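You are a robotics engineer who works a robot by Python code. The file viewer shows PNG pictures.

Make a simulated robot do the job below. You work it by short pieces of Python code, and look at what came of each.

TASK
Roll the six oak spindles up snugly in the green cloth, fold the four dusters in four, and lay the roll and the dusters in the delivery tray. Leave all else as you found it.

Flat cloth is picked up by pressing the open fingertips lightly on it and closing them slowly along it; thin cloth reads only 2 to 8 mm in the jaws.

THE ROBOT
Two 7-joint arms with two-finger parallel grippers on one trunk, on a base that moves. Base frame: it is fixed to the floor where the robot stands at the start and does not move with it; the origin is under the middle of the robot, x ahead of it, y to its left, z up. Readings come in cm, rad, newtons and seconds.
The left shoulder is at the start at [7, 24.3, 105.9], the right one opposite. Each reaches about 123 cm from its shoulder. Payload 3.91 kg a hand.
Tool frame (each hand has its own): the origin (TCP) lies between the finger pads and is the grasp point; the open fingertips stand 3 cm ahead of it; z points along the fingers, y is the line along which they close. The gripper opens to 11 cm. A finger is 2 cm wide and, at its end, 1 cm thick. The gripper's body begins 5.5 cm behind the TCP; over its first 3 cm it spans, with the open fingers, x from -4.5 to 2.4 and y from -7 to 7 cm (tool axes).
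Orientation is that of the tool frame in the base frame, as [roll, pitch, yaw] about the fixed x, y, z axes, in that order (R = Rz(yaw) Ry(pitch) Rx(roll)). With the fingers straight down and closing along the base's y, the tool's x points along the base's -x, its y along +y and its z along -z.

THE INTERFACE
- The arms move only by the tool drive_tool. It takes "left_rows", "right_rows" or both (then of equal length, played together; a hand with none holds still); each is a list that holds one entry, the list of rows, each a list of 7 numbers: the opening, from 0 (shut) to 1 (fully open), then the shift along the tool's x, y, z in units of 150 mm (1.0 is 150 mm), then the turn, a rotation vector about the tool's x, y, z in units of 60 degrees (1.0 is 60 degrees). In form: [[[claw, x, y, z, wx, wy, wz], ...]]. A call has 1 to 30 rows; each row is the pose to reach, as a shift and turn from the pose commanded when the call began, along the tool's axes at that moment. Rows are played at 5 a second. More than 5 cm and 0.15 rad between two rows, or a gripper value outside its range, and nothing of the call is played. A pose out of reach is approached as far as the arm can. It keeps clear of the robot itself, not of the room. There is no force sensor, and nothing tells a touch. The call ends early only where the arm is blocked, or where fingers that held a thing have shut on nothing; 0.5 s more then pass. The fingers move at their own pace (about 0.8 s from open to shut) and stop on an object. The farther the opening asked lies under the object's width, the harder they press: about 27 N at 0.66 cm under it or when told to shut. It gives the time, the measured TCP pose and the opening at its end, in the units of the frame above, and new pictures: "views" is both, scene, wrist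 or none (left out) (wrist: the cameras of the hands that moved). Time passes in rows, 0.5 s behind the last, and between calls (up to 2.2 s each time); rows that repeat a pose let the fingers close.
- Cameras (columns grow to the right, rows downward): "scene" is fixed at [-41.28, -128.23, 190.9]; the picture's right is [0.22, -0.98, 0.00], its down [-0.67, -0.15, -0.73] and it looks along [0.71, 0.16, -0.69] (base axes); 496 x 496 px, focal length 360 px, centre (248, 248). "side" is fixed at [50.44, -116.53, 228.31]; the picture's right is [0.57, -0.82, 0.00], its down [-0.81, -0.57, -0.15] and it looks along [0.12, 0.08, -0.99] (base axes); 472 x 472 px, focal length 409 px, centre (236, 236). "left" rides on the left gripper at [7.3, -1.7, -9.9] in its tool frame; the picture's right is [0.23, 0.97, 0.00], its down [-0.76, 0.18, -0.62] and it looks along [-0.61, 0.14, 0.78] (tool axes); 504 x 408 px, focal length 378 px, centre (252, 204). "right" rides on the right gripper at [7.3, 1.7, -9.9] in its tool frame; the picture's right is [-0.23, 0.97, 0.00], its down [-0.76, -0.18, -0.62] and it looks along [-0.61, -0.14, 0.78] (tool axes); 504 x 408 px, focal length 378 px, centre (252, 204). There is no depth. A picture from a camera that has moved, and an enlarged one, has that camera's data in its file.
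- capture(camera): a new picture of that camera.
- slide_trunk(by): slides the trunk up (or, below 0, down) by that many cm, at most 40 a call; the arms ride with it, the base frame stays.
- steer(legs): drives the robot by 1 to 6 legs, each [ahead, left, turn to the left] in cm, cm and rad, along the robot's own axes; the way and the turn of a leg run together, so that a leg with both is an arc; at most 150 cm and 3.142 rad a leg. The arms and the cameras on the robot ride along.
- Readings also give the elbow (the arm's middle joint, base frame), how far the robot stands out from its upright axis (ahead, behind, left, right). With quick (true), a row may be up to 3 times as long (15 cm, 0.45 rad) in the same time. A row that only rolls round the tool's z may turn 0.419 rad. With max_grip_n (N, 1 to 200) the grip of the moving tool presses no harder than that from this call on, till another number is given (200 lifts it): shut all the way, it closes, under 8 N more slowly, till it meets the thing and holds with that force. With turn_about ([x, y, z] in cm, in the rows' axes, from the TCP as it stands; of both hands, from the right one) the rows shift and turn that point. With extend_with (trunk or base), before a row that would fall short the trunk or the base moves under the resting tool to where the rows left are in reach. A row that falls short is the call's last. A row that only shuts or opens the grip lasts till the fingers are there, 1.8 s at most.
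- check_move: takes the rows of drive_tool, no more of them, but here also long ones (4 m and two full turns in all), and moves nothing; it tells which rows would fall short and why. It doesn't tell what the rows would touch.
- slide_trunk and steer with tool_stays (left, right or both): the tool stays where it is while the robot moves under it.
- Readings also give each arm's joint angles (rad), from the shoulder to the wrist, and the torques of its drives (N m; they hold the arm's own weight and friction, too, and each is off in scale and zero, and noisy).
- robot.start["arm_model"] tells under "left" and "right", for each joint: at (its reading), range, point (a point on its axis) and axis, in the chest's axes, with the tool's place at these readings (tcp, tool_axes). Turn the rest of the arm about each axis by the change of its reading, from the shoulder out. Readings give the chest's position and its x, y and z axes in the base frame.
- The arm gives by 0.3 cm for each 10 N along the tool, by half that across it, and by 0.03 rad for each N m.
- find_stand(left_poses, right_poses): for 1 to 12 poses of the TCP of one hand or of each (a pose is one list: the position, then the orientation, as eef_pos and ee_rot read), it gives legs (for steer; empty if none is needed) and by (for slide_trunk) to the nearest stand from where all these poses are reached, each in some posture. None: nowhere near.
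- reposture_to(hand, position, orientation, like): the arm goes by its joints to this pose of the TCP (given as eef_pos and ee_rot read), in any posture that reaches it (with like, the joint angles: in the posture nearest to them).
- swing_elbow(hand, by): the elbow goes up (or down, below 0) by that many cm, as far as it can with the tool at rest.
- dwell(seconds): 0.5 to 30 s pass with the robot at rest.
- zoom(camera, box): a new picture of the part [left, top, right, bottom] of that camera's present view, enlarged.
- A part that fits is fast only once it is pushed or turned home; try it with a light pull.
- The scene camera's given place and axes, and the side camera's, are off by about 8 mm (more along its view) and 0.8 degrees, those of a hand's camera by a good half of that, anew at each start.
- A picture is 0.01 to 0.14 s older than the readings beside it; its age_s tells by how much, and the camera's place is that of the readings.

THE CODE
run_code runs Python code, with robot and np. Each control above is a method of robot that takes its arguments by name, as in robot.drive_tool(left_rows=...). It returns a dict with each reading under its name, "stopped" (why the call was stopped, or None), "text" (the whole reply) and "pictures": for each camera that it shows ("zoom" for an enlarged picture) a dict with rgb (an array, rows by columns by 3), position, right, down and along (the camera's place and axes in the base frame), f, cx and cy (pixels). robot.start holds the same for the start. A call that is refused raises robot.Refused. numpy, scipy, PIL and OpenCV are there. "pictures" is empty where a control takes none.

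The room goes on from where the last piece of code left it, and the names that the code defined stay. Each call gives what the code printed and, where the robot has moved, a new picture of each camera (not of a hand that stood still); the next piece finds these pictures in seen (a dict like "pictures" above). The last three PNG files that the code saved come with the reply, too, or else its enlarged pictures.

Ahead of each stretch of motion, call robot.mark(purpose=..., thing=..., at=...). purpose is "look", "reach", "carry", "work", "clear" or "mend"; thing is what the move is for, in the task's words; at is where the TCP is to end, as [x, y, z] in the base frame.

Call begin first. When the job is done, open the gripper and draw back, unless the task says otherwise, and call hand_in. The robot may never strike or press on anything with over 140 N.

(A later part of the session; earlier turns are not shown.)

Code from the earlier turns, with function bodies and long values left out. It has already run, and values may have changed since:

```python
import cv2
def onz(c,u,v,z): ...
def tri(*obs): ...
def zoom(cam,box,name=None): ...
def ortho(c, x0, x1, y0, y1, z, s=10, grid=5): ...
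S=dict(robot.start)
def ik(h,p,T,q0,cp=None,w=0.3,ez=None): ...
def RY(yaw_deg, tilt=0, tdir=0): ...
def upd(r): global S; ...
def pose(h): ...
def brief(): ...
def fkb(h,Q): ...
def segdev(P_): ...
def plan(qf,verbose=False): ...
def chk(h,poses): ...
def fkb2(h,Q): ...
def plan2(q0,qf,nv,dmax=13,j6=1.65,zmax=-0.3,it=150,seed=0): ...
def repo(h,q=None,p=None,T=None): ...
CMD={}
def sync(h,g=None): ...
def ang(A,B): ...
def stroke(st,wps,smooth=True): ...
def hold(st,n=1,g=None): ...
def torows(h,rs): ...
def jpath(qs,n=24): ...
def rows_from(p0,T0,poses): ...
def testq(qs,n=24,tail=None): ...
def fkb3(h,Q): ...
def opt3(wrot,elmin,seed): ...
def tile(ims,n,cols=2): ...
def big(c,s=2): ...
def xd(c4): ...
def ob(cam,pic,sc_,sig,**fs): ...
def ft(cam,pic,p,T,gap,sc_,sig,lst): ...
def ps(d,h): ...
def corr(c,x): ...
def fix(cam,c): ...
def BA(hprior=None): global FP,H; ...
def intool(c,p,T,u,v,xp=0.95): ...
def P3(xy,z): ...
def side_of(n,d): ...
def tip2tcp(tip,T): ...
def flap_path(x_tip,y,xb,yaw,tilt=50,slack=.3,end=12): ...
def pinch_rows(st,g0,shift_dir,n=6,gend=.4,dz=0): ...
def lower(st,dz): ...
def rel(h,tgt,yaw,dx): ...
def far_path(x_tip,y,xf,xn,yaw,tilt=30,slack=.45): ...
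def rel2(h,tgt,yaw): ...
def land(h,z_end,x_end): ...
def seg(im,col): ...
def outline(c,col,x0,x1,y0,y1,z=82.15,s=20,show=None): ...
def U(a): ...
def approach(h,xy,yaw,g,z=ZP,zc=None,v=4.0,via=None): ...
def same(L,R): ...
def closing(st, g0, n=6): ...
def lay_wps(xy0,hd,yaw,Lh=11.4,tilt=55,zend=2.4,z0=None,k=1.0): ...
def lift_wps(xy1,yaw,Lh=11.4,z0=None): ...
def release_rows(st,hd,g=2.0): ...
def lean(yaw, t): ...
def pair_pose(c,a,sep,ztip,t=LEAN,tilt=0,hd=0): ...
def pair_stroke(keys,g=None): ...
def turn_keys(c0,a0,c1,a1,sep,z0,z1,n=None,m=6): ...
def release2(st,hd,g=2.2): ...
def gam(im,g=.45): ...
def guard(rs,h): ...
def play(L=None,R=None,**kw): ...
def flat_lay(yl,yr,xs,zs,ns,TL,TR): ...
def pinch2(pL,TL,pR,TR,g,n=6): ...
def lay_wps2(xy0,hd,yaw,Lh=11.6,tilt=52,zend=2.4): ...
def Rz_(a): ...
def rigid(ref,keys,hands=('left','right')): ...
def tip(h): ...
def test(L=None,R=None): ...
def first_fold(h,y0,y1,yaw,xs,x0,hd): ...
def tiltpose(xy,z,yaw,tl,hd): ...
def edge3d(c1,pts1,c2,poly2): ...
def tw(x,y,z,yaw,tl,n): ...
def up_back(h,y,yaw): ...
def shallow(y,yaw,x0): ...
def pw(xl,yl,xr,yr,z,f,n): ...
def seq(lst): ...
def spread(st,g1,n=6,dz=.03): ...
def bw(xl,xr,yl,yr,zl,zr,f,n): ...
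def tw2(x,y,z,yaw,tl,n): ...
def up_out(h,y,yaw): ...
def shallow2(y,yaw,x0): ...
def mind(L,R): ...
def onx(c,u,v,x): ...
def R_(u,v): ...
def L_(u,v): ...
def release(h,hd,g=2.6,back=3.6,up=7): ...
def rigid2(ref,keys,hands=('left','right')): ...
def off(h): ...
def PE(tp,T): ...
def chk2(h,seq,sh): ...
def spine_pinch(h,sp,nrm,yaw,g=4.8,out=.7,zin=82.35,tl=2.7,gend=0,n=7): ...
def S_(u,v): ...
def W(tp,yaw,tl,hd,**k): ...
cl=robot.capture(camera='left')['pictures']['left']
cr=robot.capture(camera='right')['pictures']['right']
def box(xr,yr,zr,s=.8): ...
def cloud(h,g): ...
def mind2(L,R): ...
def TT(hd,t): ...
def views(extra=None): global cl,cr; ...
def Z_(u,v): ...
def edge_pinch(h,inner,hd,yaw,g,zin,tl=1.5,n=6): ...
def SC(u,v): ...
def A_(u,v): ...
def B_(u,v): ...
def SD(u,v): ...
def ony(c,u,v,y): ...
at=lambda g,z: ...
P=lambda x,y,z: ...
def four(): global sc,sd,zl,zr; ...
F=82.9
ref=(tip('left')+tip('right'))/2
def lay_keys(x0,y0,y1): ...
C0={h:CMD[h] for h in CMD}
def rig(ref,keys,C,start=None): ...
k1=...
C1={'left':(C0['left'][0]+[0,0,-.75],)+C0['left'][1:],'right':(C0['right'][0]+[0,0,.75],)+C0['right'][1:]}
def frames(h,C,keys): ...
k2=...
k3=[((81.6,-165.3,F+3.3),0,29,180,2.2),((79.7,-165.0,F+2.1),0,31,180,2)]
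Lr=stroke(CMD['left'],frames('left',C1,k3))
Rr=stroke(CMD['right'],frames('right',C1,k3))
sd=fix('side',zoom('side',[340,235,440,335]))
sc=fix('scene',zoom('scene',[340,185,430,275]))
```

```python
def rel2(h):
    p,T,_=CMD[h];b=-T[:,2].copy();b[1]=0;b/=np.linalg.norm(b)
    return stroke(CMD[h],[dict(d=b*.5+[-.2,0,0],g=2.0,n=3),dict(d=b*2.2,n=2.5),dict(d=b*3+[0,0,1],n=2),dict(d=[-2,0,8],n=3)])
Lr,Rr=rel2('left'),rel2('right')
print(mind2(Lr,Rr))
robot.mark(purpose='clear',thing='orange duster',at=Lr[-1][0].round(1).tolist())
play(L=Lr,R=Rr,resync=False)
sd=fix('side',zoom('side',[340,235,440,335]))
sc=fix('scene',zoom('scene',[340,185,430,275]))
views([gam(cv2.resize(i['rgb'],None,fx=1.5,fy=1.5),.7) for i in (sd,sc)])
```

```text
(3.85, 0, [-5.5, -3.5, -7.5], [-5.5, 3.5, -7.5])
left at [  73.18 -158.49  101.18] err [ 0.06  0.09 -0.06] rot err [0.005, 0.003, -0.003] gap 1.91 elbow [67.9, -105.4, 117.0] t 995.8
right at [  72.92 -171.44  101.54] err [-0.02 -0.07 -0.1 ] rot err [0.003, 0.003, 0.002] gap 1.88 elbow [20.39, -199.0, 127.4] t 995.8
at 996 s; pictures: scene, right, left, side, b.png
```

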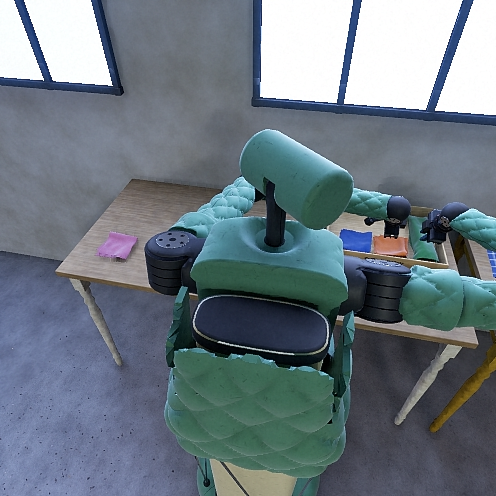

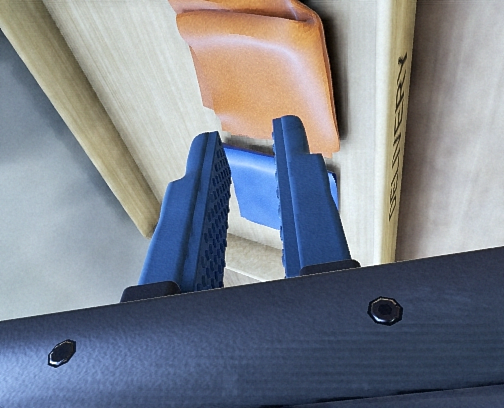

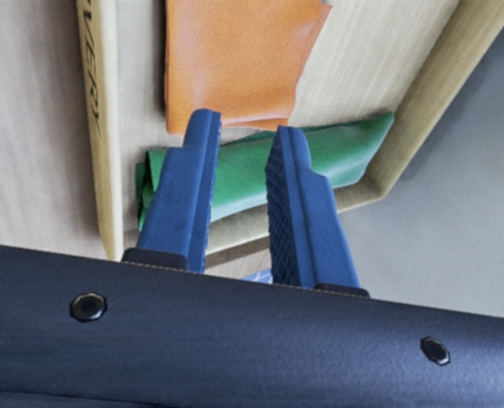

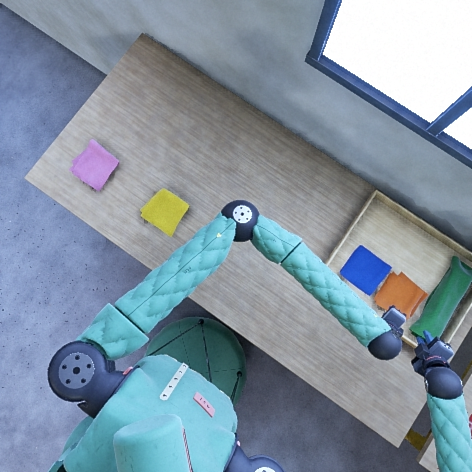

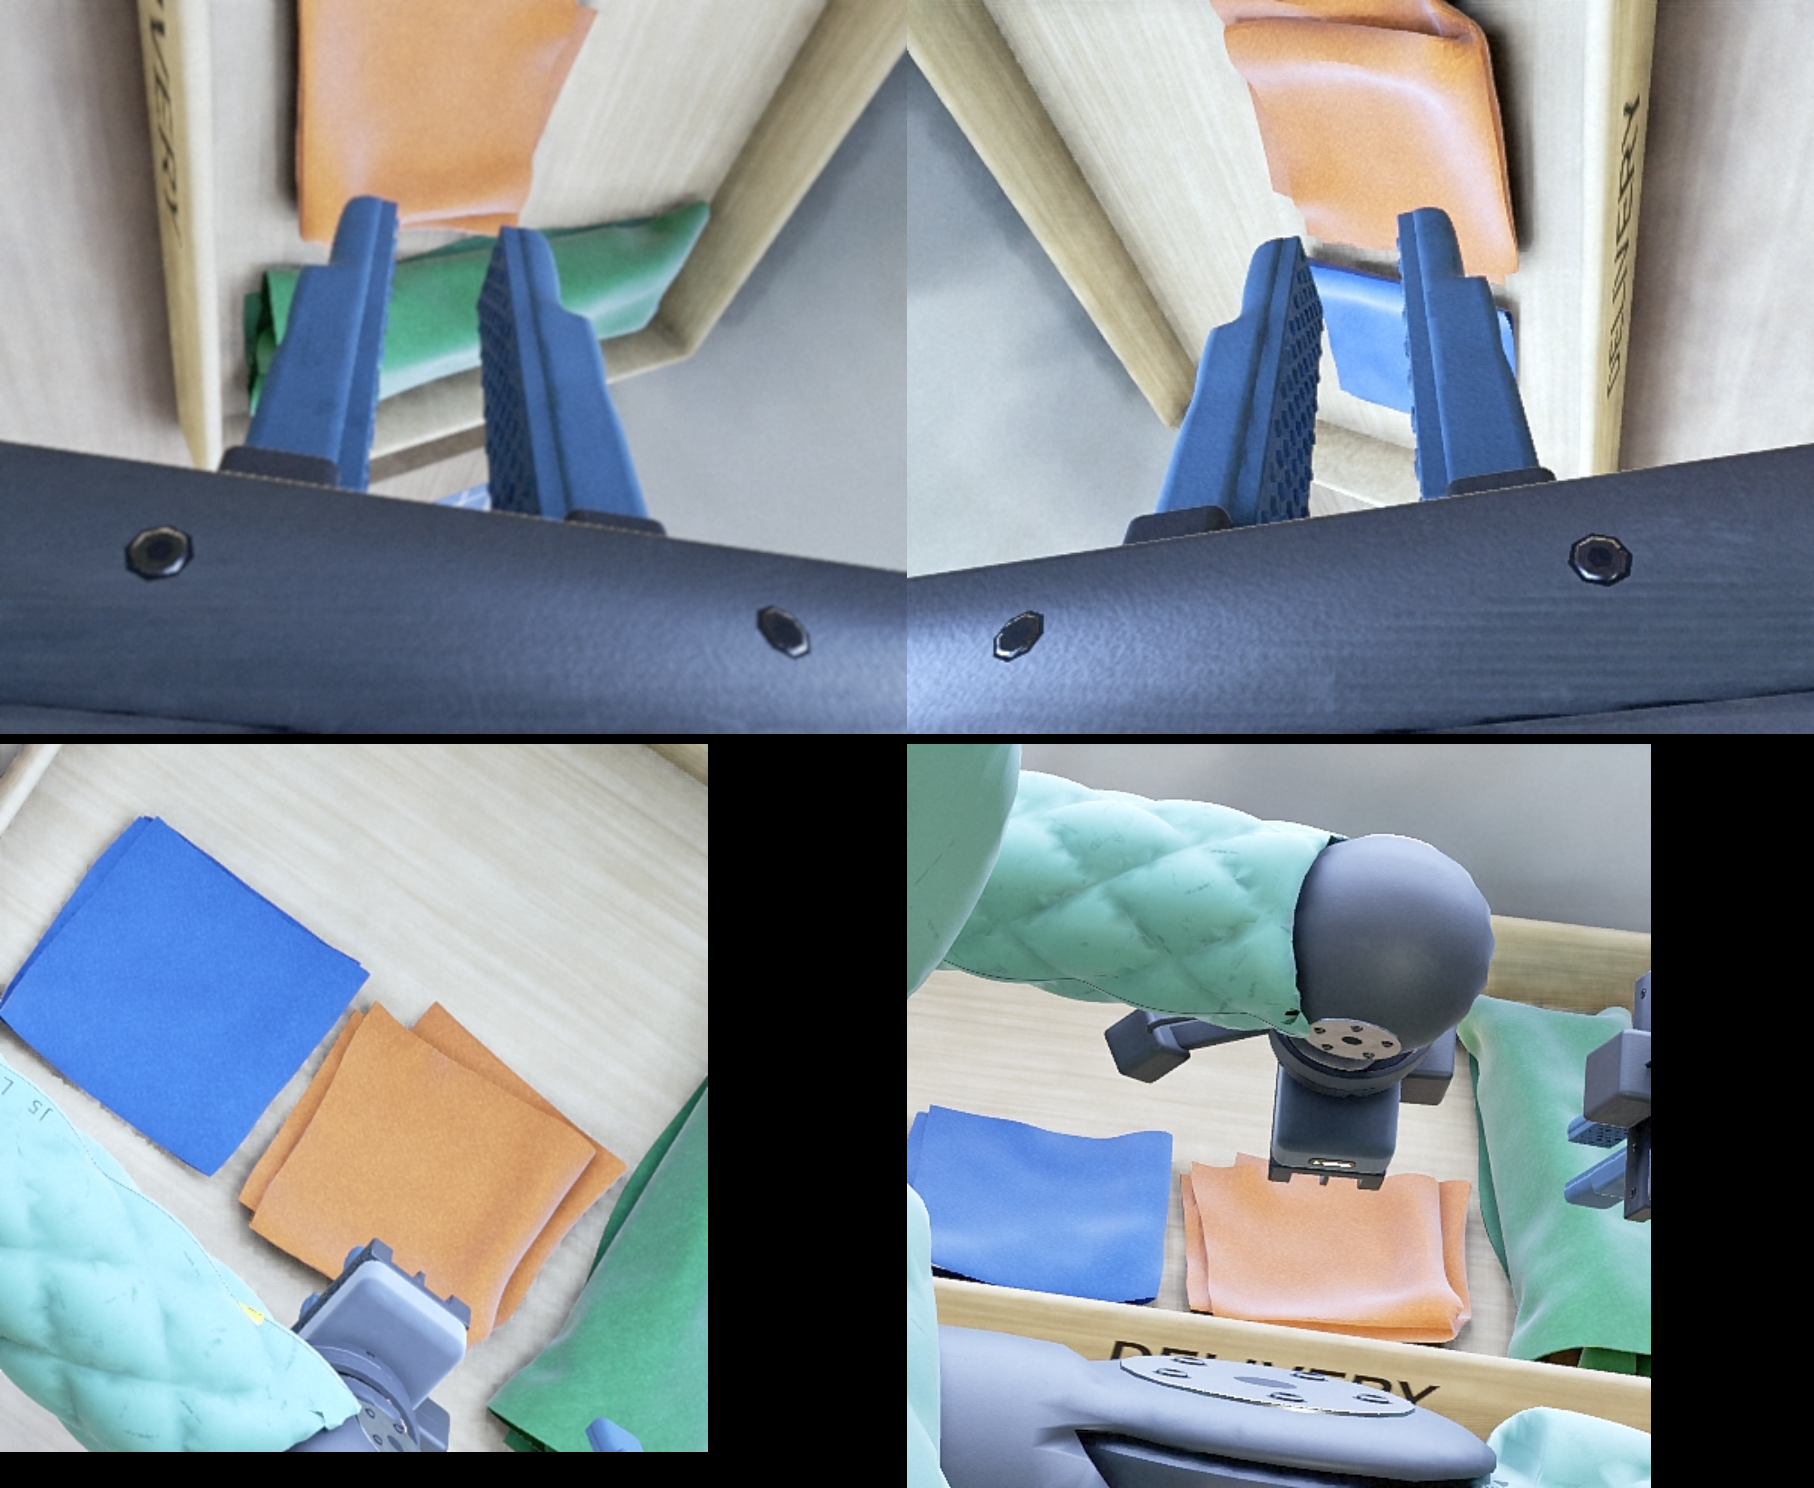

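```python
sy=fix('side',zoom('side',[125,172,205,252]));sp=fix('side',zoom('side',[55,125,135,205]));so=fix('side',zoom('side',[360,255,440,335]))
scp=fix('scene',zoom('scene',[80,205,160,285]))
tile([gam(ortho(so,74,96,-175,-153,83.3,s=28,grid=2),.8),gam(ortho(sy,51,73,-90,-68,82.5,s=28,grid=2),.9),gam(ortho(sp,50,72,-58,-36,82.5,s=28,grid=2),.9),gam(cv2.resize(scp['rgb'],(616,616)),.9)],'a.png',cols=2)
brief()
```

```text
t 995.8 stopped None base [9.14, -121.24, 0.026]
  left [73.18, -158.49, 101.18] [2.6, 0.115, 1.496] gap 1.91 elbow [67.9, -105.4, 117.0] q [1.377, -0.122, -1.576, 1.656, 0.822, -1.552, 0.133]
  right [72.92, -171.44, 101.54] [-2.6, 0.108, -1.506] gap 1.88 elbow [20.39, -199.0, 127.4] q [0.953, 1.6, -1.152, 2.19, 1.201, -0.895, -0.864]
at 996 s; pictures: a.png
```

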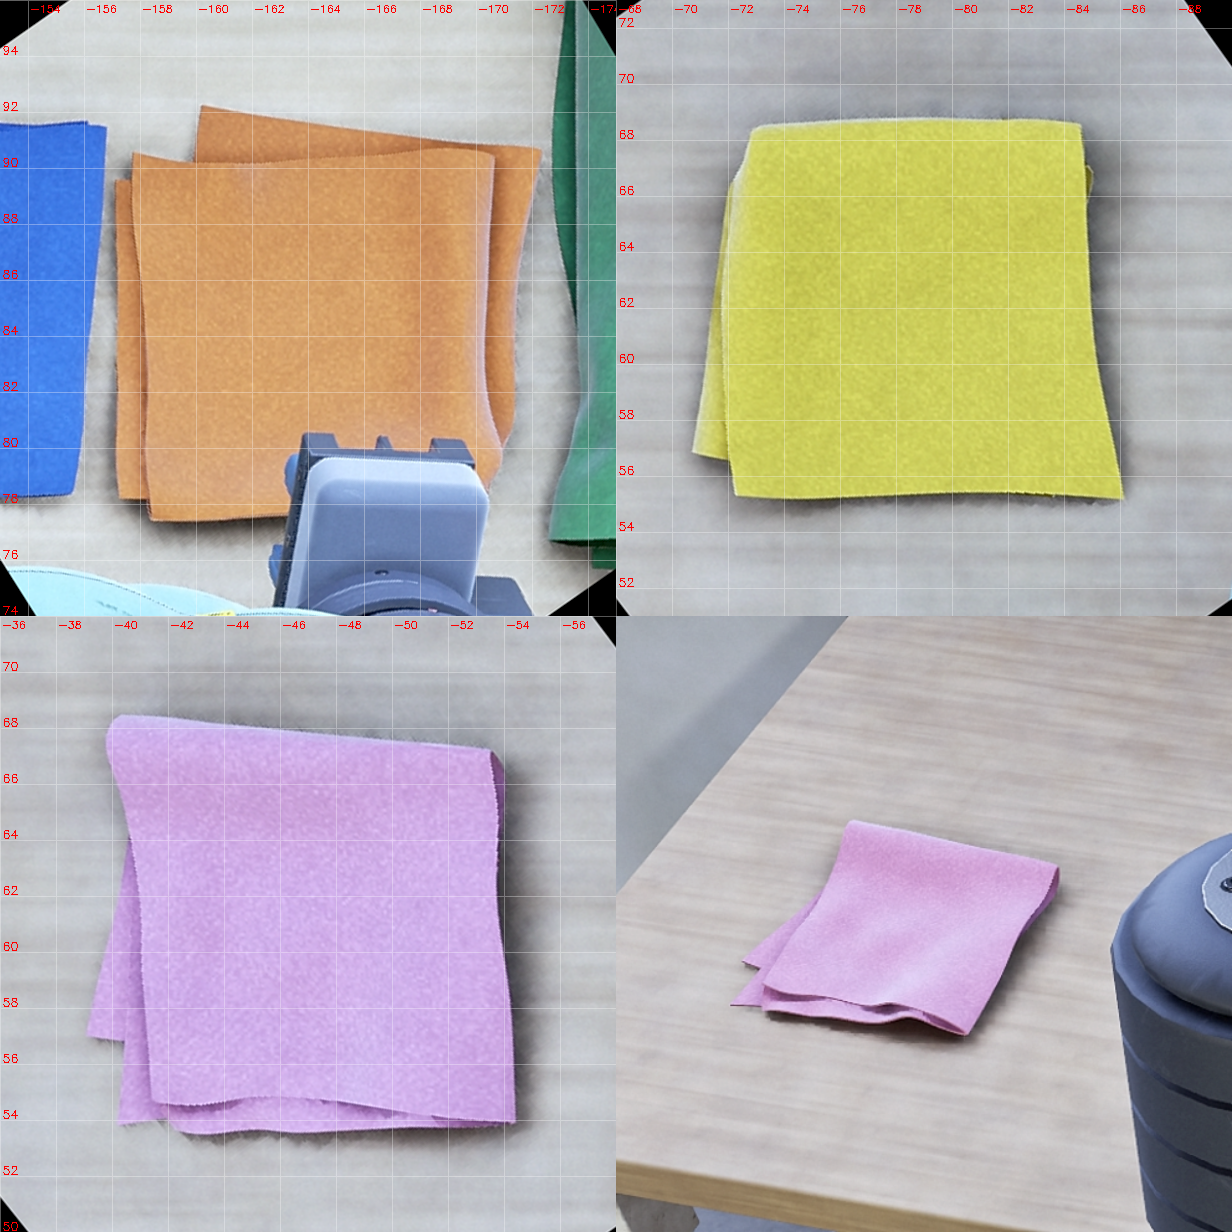

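```python
TLy=lean(90,9);TRy=lean(-90,9)
def at(T,x,y,z): return tip2tcp(np.array([x,y,z],float),T)
Lr=stroke(CMD['left'],[dict(p=at(TLy,73,-140,100),T=TT(180,22)@TLy,g=3,n=5),dict(p=at(TLy,66,-84,96),T=TT(180,3)@TLy,g=5.2,n=13.5),dict(p=at(TLy,65,-73.9,90.5),T=TLy,n=4),dict(p=at(TLy,65,-73.9,87),n=2.5)])
Rr=stroke(CMD['right'],[dict(p=at(TRy,73,-153,100),T=TT(180,22)@TRy,g=3,n=5),dict(p=at(TRy,66,-97,96),T=TT(180,3)@TRy,g=5.2,n=13.5),dict(p=at(TRy,65,-84.0,90.5),T=TRy,n=4),dict(p=at(TRy,65,-83.4,87),n=2.5)])
print(mind2(Lr,Rr)); test(Lr,Rr)
```

```text
(1.92, 26, [-5.5, 3.5, -7.5], [-5.5, -3.5, -7.5])
left 27 rows; max step 4.19 0.032
right 27 rows; max step 4.19 0.032
every row is in reach
at 996 s; pictures: scene, side
```

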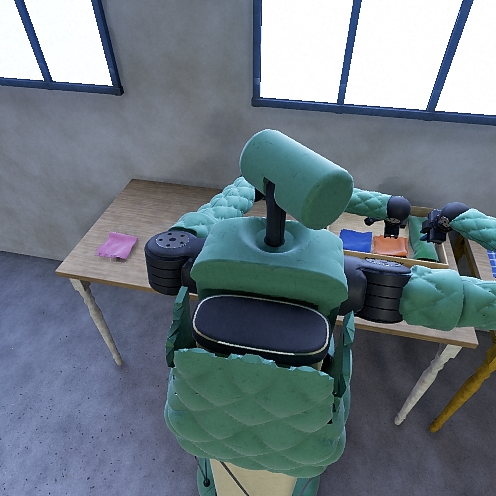

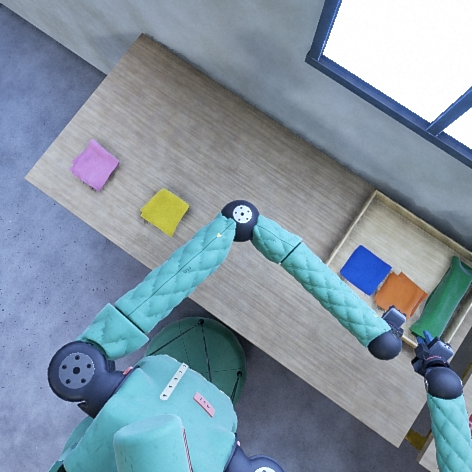

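```python
robot.mark(purpose='reach',thing='yellow duster',at=[65,-78.6,93.5])
Lr=stroke(CMD['left'],[dict(p=at(TLy,73,-140,100),T=TT(180,22)@TLy,g=3,n=5),dict(p=at(TLy,66,-84,96),T=TT(180,3)@TLy,g=5.2,n=13.5),dict(p=at(TLy,65,-73.6,90),T=TLy,n=4)])
Rr=stroke(CMD['right'],[dict(p=at(TRy,73,-153,100),T=TT(180,22)@TRy,g=3,n=5),dict(p=at(TRy,66,-97,96),T=TT(180,3)@TRy,g=5.2,n=13.5),dict(p=at(TRy,65,-84.0,90),T=TRy,n=4)])
print(mind2(Lr,Rr))
play(L=Lr,R=Rr,resync=False)
views()
```

```text
(2.82, 24, [-5.5, 3.5, -7.5], [-5.5, -3.5, -7.5])
left at [ 64.99 -73.02  93.02] err [-0.01  0.11  0.06] rot err [0.002, 0.002, -0.002] gap 5.31 elbow [23.9, -43.1, 123.3] t 1001.8
right at [ 64.96 -84.41  93.02] err [-0.04  0.06  0.06] rot err [-0.0, -0.002, -0.002] gap 5.1 elbow [65.0, -137.3, 103.8] t 1001.8
at 1002 s; pictures: scene, right, left, side, b.png
```

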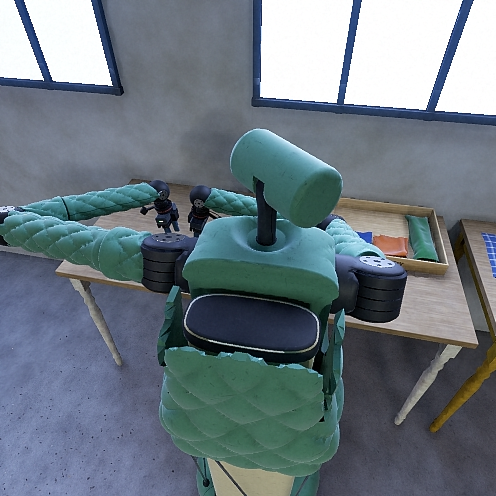

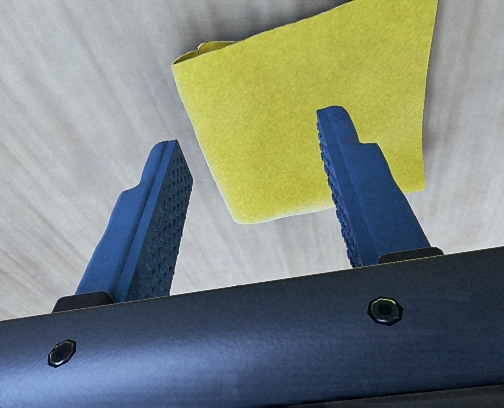

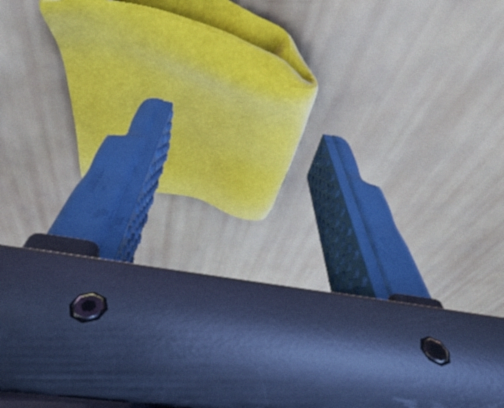

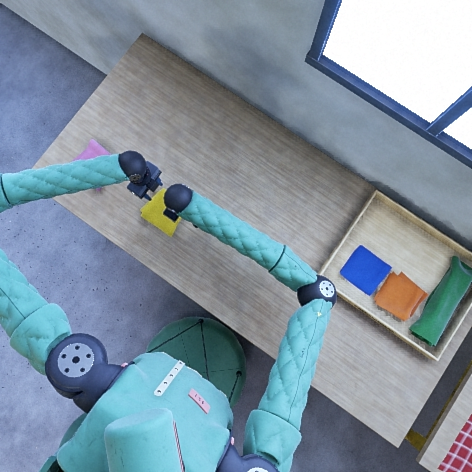

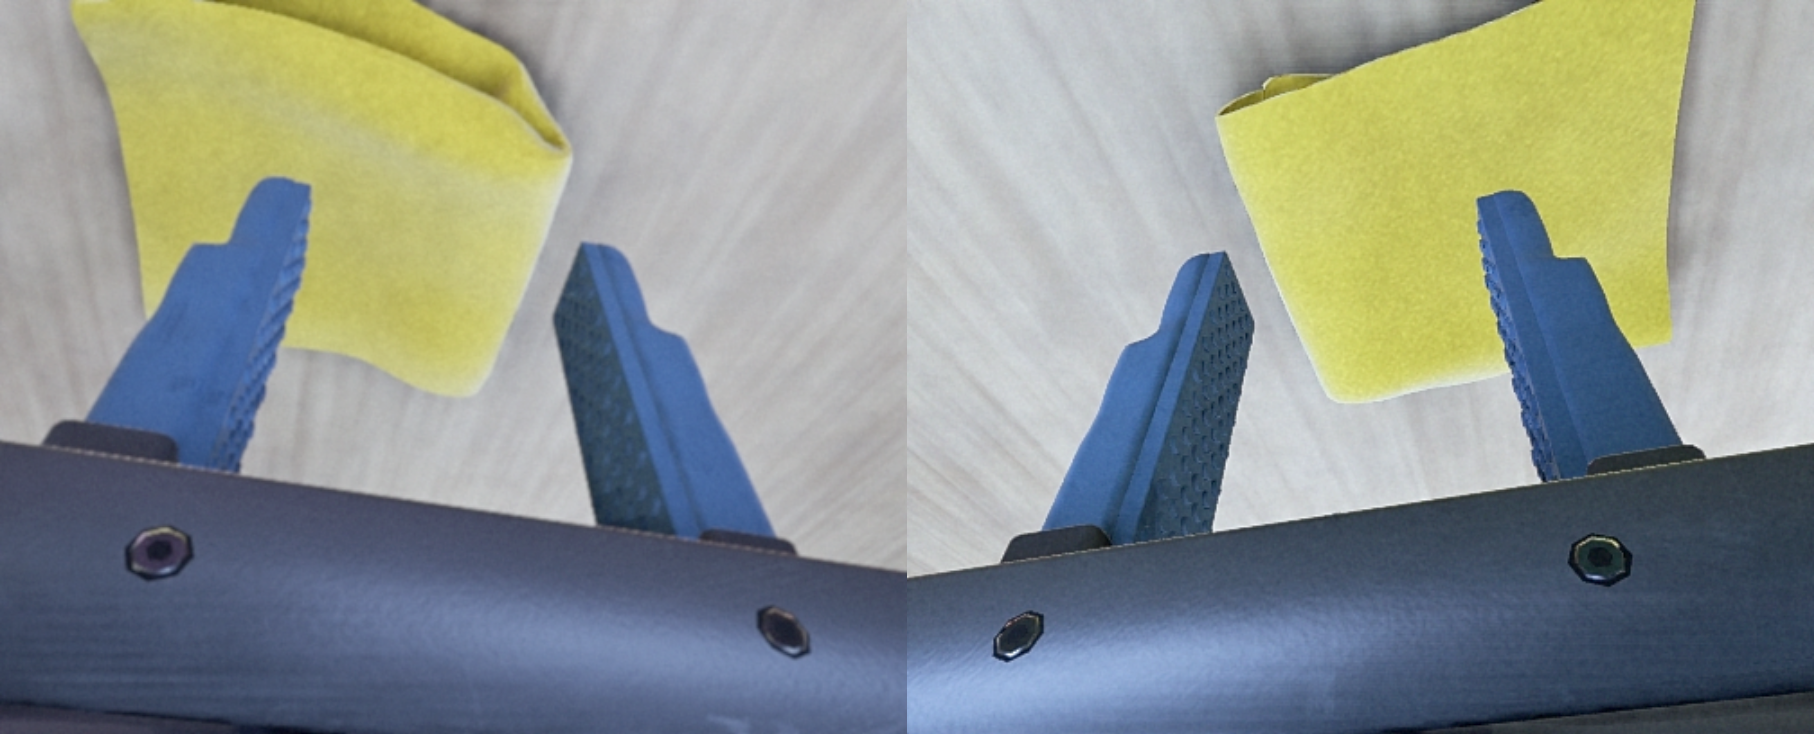

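```python
robot.mark(purpose='reach',thing='yellow duster',at=[65,-84.4,93.0])
upd(robot.swing_elbow(hand='right',by=9)); 
cR=CMD['right']; sync('right',5.2); print(CMD['right'][0]-cR[0]); brief()
zl=zoom('left',[230,0,350,110]); zr=zoom('right',[150,10,270,120])
views([gam(cv2.resize(i['rgb'],None,fx=1.6,fy=1.6),1.2) for i in (zl,zr)])
```

```text
[-0.03  0.05  0.04]
t 1002.8 stopped None base [9.14, -121.24, 0.026]
  left [64.98, -73.01, 93.01] [-3.14, 0.155, 1.569] gap 5.31 elbow [23.8, -43.1, 123.3] q [1.134, 1.443, -1.412, 2.129, 1.494, -1.272, -0.925]
  right [64.97, -84.42, 93.0] [-3.138, 0.155, -1.574] gap 5.1 elbow [68.5, -137.9, 112.8] q [1.3, -0.037, -1.593, 1.667, 1.264, -1.428, 0.164]
at 1003 s; pictures: scene, side, b.png
```

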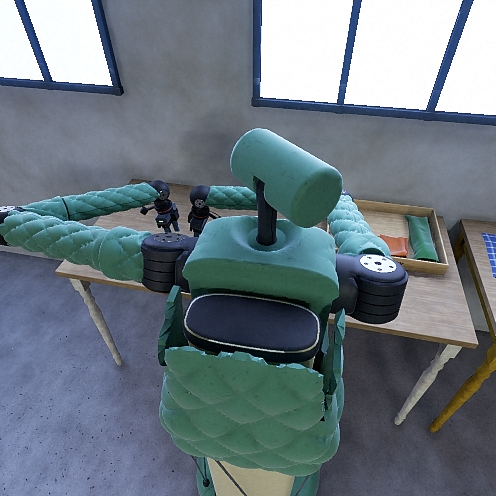

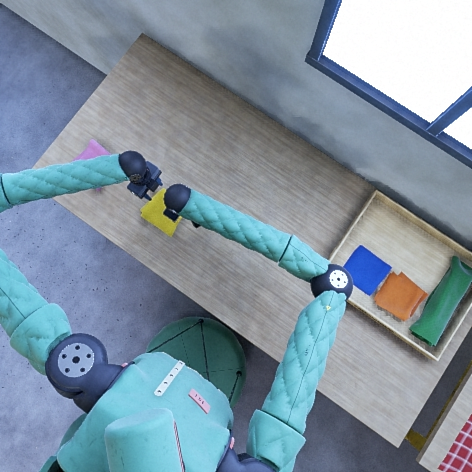

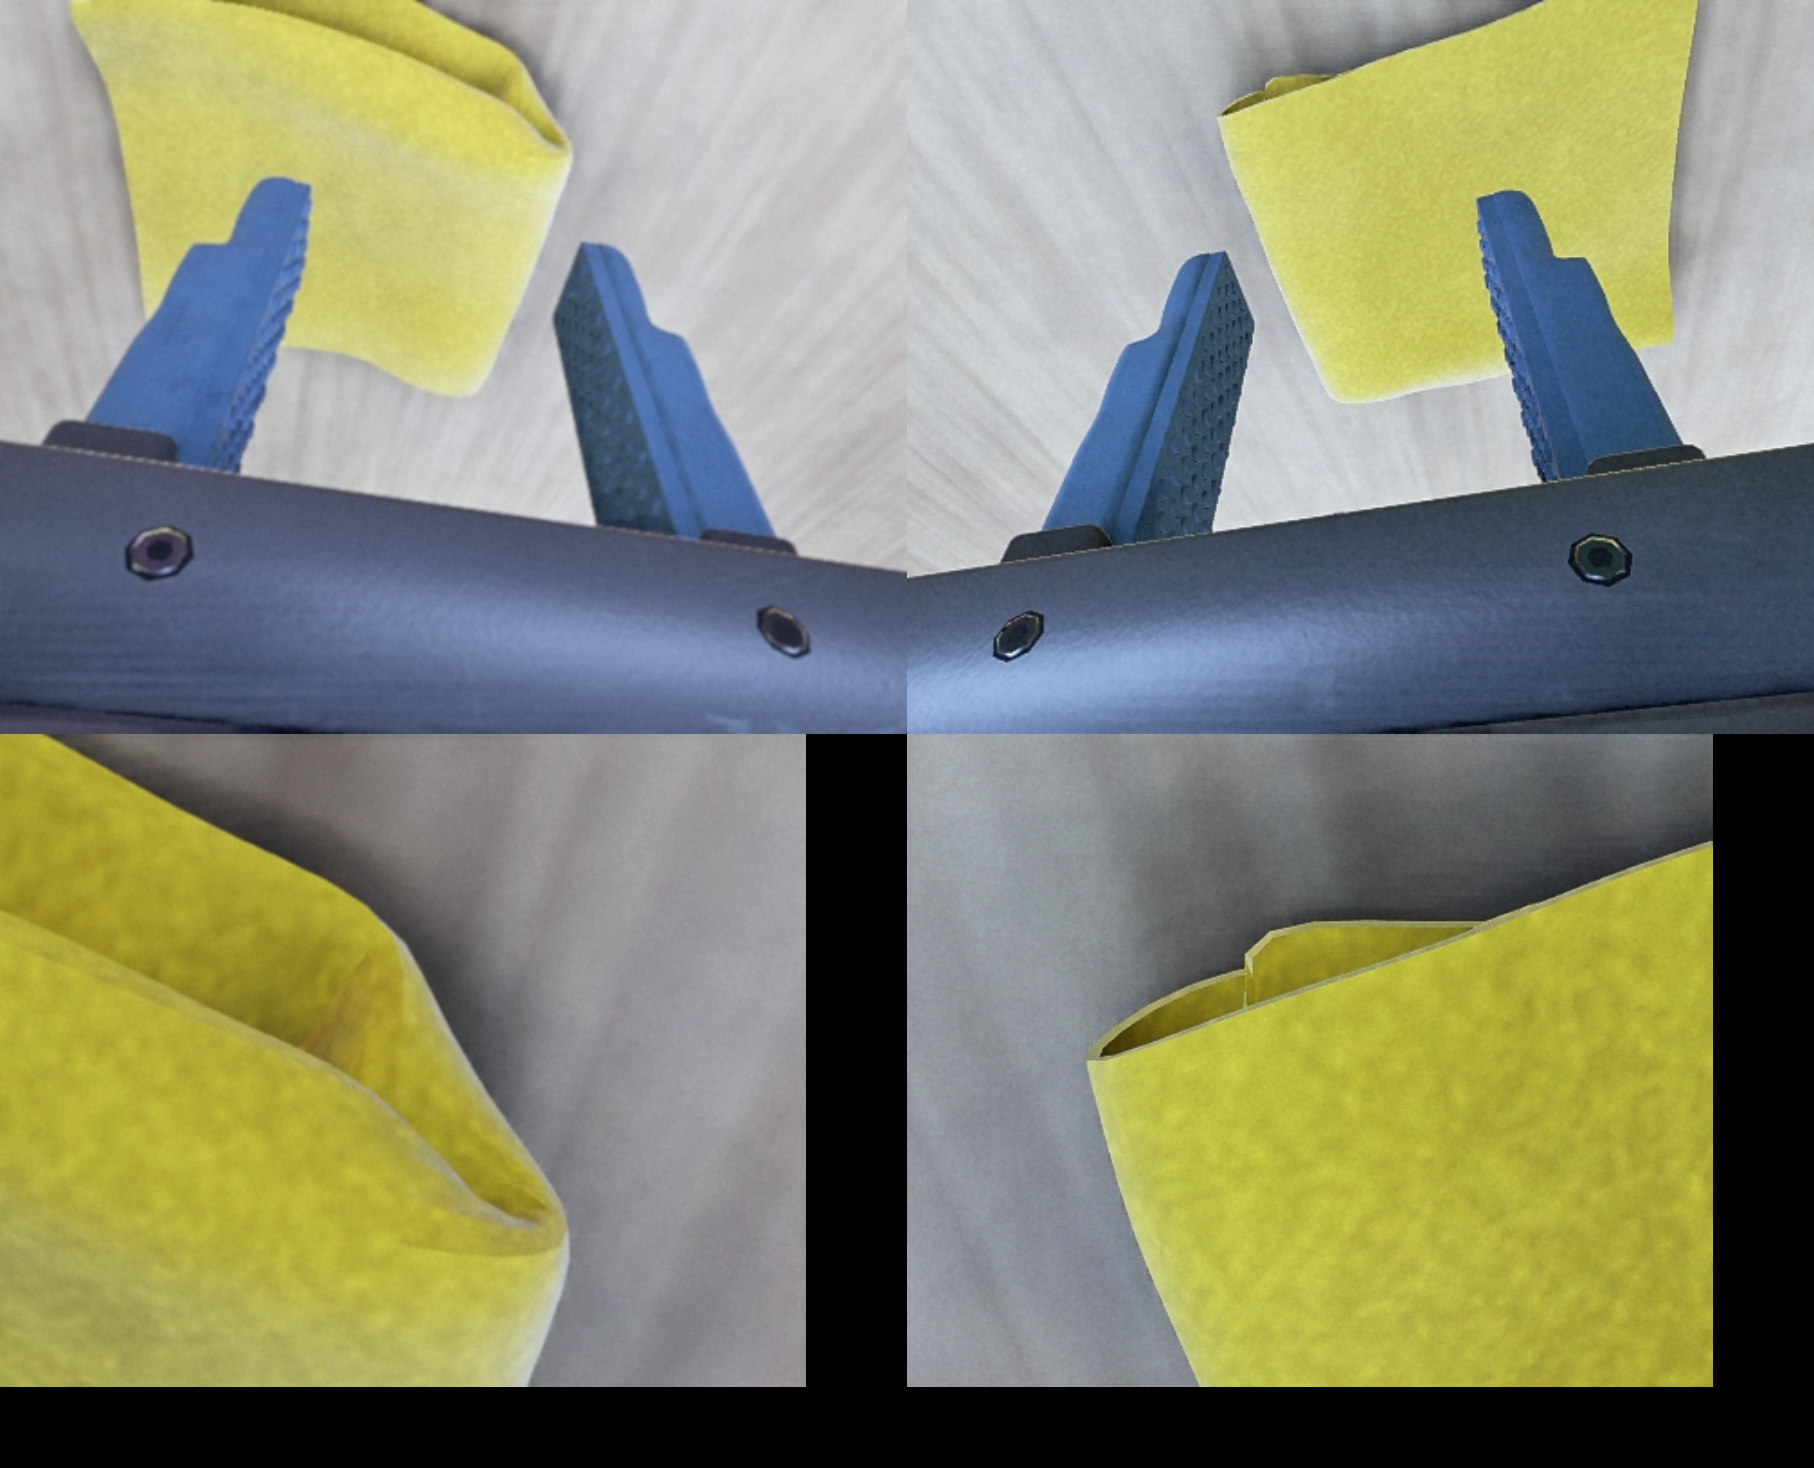

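```python
print('open end',tri((cr,*R_(1219,116)),(cl,*L_(479,391))))
print('closed corner',tri((cl,*L_(571,155)),(cr,*R_(1334,399))))
for z in (82.2,83,84,85): print(z,'inner fold',onz(cr,*R_(1266,88),z).round(1),'outer',onz(cr,*R_(1219,116),z).round(1),'lowcrease',onz(cl,*L_(517,60),z).round(1),'topcrease',onz(cl,*L_(500,100),z).round(1),onz(cl,*L_(400,55),z).round(1))
# outline from the earlier side zoom for comparison
o=ortho(sy,60,72,-88,-69,84.0,s=45,grid=1); o2=ortho(cl,60,72,-88,-69,84.0,s=45,grid=1); o3=ortho(cr,60,72,-88,-69,84.0,s=45,grid=1)
tile([o,o2,o3],'a.png')
```

```text
open end (array([ 68.57, -84.98,  83.37]), [0.12, 0.12])
closed corner (array([ 68.26, -73.42,  84.45]), [0.14, 0.14])
82.2 inner fold [ 67.4 -84.9  82.2] outer [ 69.  -84.4  82.2] lowcrease [ 66.2 -72.2  82.2] topcrease [ 66.1 -73.4  82.2] [ 63.  -72.8  82.2]
83 inner fold [ 67.2 -85.3  83. ] outer [ 68.8 -84.8  83. ] lowcrease [ 66.1 -71.8  83. ] topcrease [ 66. -73.  83.] [ 63.  -72.5  83. ]
84 inner fold [ 67.  -85.7  84. ] outer [ 68.5 -85.2  84. ] lowcrease [ 66.  -71.4  84. ] topcrease [ 65.8 -72.6  84. ] [ 63. -72.  84.]
85 inner fold [ 66.8 -86.1  85. ] outer [ 68.2 -85.7  85. ] lowcrease [ 65.8 -71.   85. ] topcrease [ 65.7 -72.1  85. ] [ 63.1 -71.6  85. ]
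at 1003 s; pictures: a.png
```

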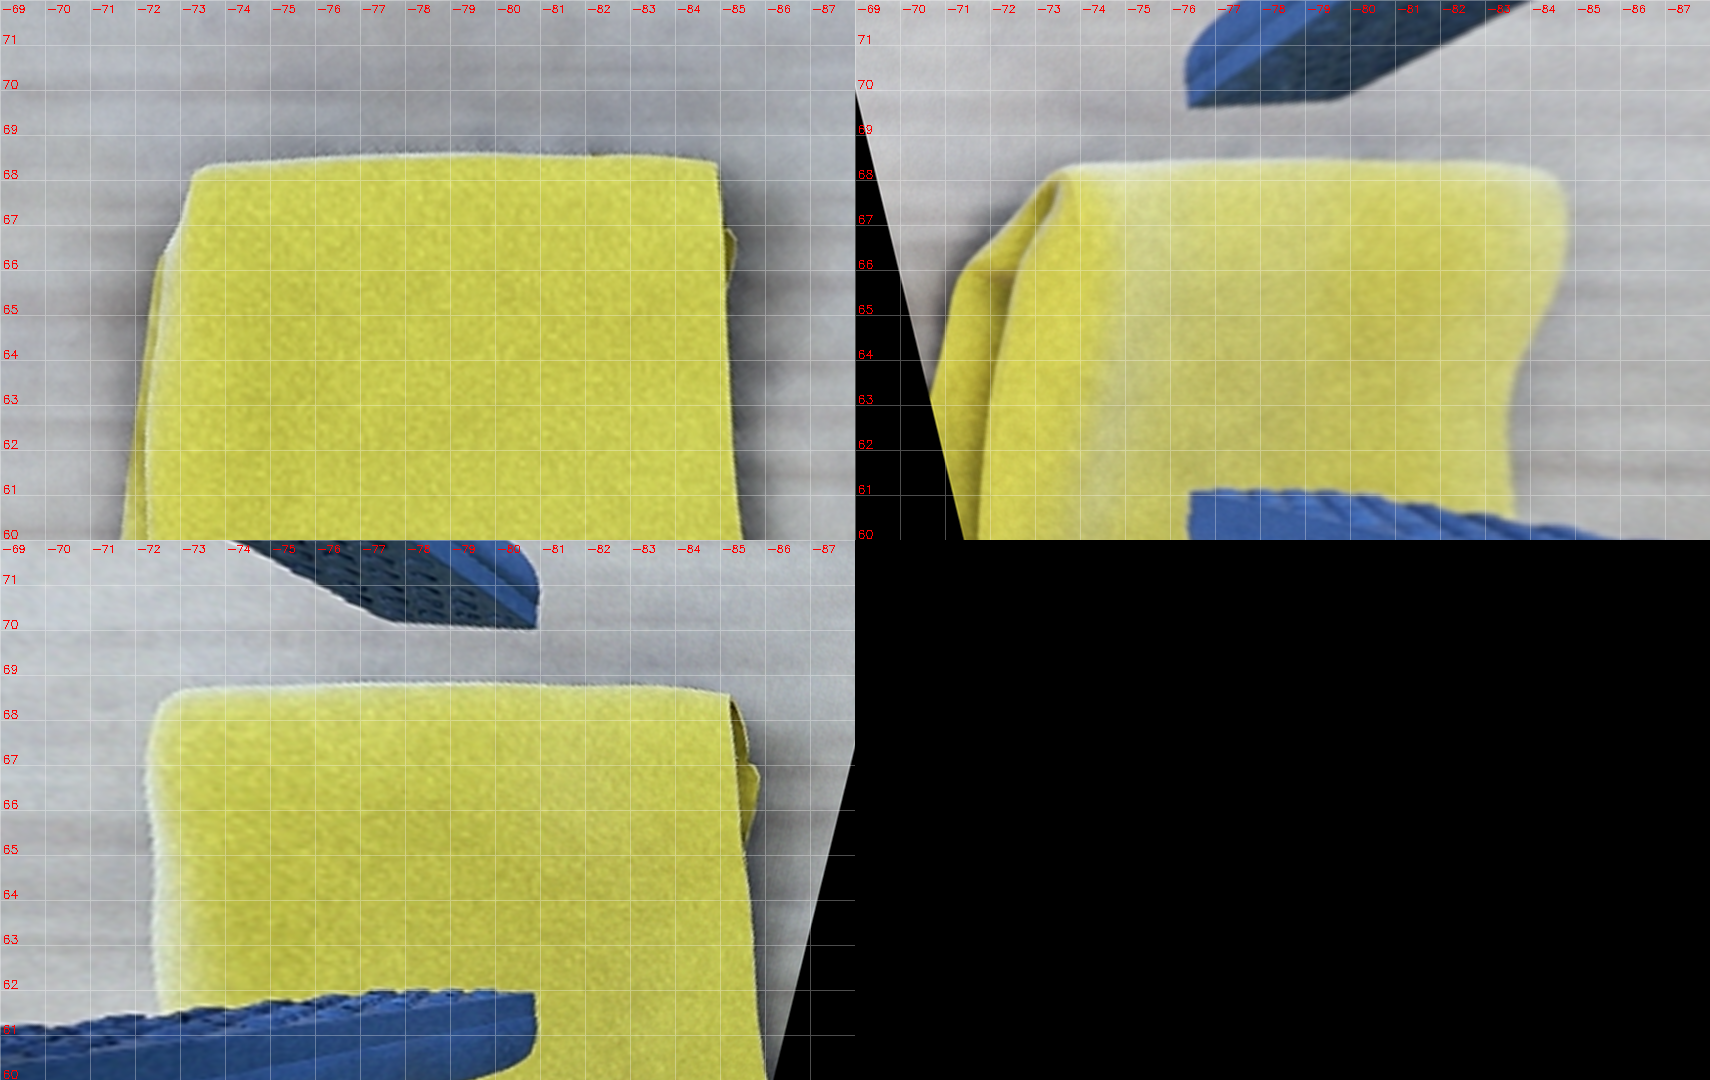

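```python
def reach(h,seq,sh=(0,0)):
    p0,T0=pose(h)
    try: t=robot.check_move(**{h+'_rows':[rows_from(p0,T0,[(tip2tcp(np.array(tp,float)-np.r_[sh,0],T),T,.3) for tp,T in seq])]})['text']
    except robot.Refused as ex: t='REF '+str(ex)
    return t[:330]
Ts=TT(0,55)@RY(-90)
for sh in [(0,0),(0,12),(0,25),(3,40)]:
    print(sh,reach('right',[((70,-80,90),TT(0,28)@RY(-90)),((70,-79,85),Ts),((66,-79,84.2),Ts)],sh))
TsL=TT(0,52)@RY(90)
for sh in [(0,0),(0,25),(3,40)]:
    print('L',sh,reach('left',[((70,-74,90),TT(0,28)@RY(90)),((70,-74,85),TsL),((66,-74,84.2),TsL)],sh))
print({k:v for k,v in S.items() if 'stand' in k or 'out' in k or 'trunk' in k or 'chest' in k})
```

```text
(0, 0) every row is in reach
(0, 12) every row is in reach
(0, 25) every row is in reach
(3, 40) every row is in reach
L (0, 0) every row is in reach
L (0, 25) left hand would fall short: row 1, 2, 3 (row 1: the arm would meet the other arm; short by 17.3 cm and 0.332 rad; another posture of the arm reaches the last pose; with extend_with the robot looks for a place from which the rows are in reach)
L (3, 40) left hand would fall short: row 1, 2, 3 (row 1: the arm would meet the other arm; short by 33.0 cm and 0.419 rad; another posture of the arm reaches the last pose; with extend_with the robot looks for a place from which the rows are in reach)
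{'trunk travel left (down, up)': [-71.8, 22.2], 'stands out': [68.0, 27.0, 87.0, 31.0], 'chest position': [10.07, -120.14, 127.19], 'chest axes': [[0.9996, 0.0261, -0.0079], [-0.0261, 0.9996, -0.0058], [0.0078, 0.006, 1.0]], "left joints allow a turn about the tool's z of": [1.92, -3.84], "right joints allow a turn about the tool's z of": [2.967, -3.142]}
at 1003 s; pictures: scene, side
```

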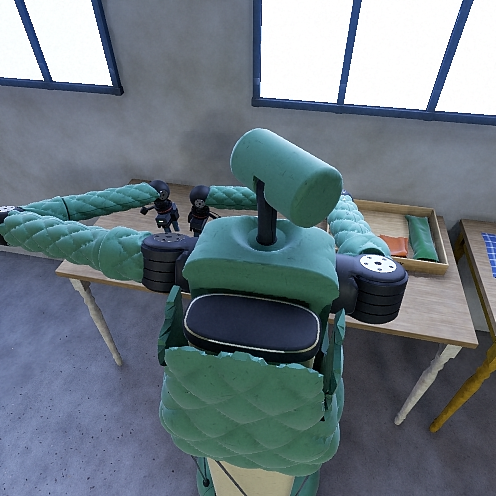

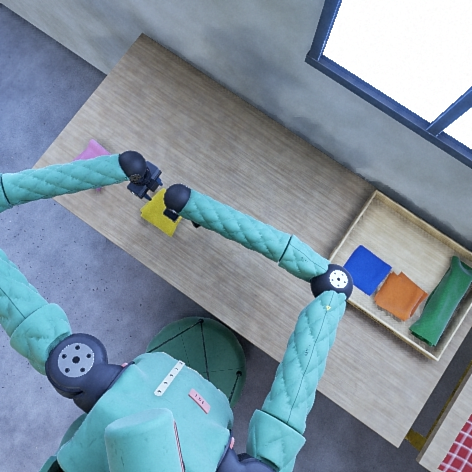

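```python
def EP(T,E,g,hd=0):
    """TCP position that puts the lower finger's inner tip edge at E"""
    ty=T[:,1]*np.sign(T[2,1])   # points to the upper finger
    return tip2tcp(np.array(E,float)+ty*g/2,T)
TL5=TT(0,54)@lean(90,9);TR5=TT(0,54)@lean(-90,9)
Lr=stroke(CMD['left'],[dict(p=at(TT(0,30)@TLy,68.3,-74.2,88.5),T=TT(0,30)@TLy,g=4.6,n=4.5),dict(p=EP(TL5,(70.4,-74.5,83.7),4.2),T=TL5,g=4.2,n=4.5)])
Rr=stroke(CMD['right'],[dict(p=at(TT(0,30)@TRy,68.3,-84,88.5),T=TT(0,30)@TRy,g=4.6,n=4.5),dict(p=EP(TR5,(70.6,-84.0,83.7),4.2),T=TR5,g=4.2,n=4.5)])
print(mind2(Lr,Rr)); test(Lr,Rr)
robot.mark(purpose='reach',thing='yellow duster',at=[71.7,-79.2,87.2])
play(L=Lr,R=Rr,resync=False)
brief();views()
```

```text
(1.93, 10, [-5.5, 3.5, -7.5], [-5.5, -3.5, -7.5])
left 11 rows; max step 1.15 0.116
right 11 rows; max step 1.15 0.117
every row is in reach
left at [ 71.56 -73.98  87.23] err [-0.    0.05  0.09] rot err [0.001, -0.006, 0.004] gap 4.32 elbow [43.4, -51.2, 116.9] t 1006.2
right at [ 71.74 -84.43  87.14] err [-0.02  0.04 -0.  ] rot err [0.004, 0.001, 0.003] gap 4.18 elbow [63.4, -132.5, 102.6] t 1006.2
t 1006.2 stopped None base [9.14, -121.24, 0.026]
  left [71.56, -73.98, 87.23] [-2.199, 0.092, 1.702] gap 4.32 elbow [43.4, -51.2, 116.9] q [1.236, 1.031, -1.627, 1.55, 2.007, -1.95, -0.948]
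  right [71.74, -84.43, 87.14] [2.192, 0.096, -1.695] gap 4.18 elbow [63.4, -132.5, 102.6] q [1.073, -0.141, -1.367, 1.038, 1.941, -1.723, -0.276]
at 1006 s; pictures: scene, right, left, side, b.png
```

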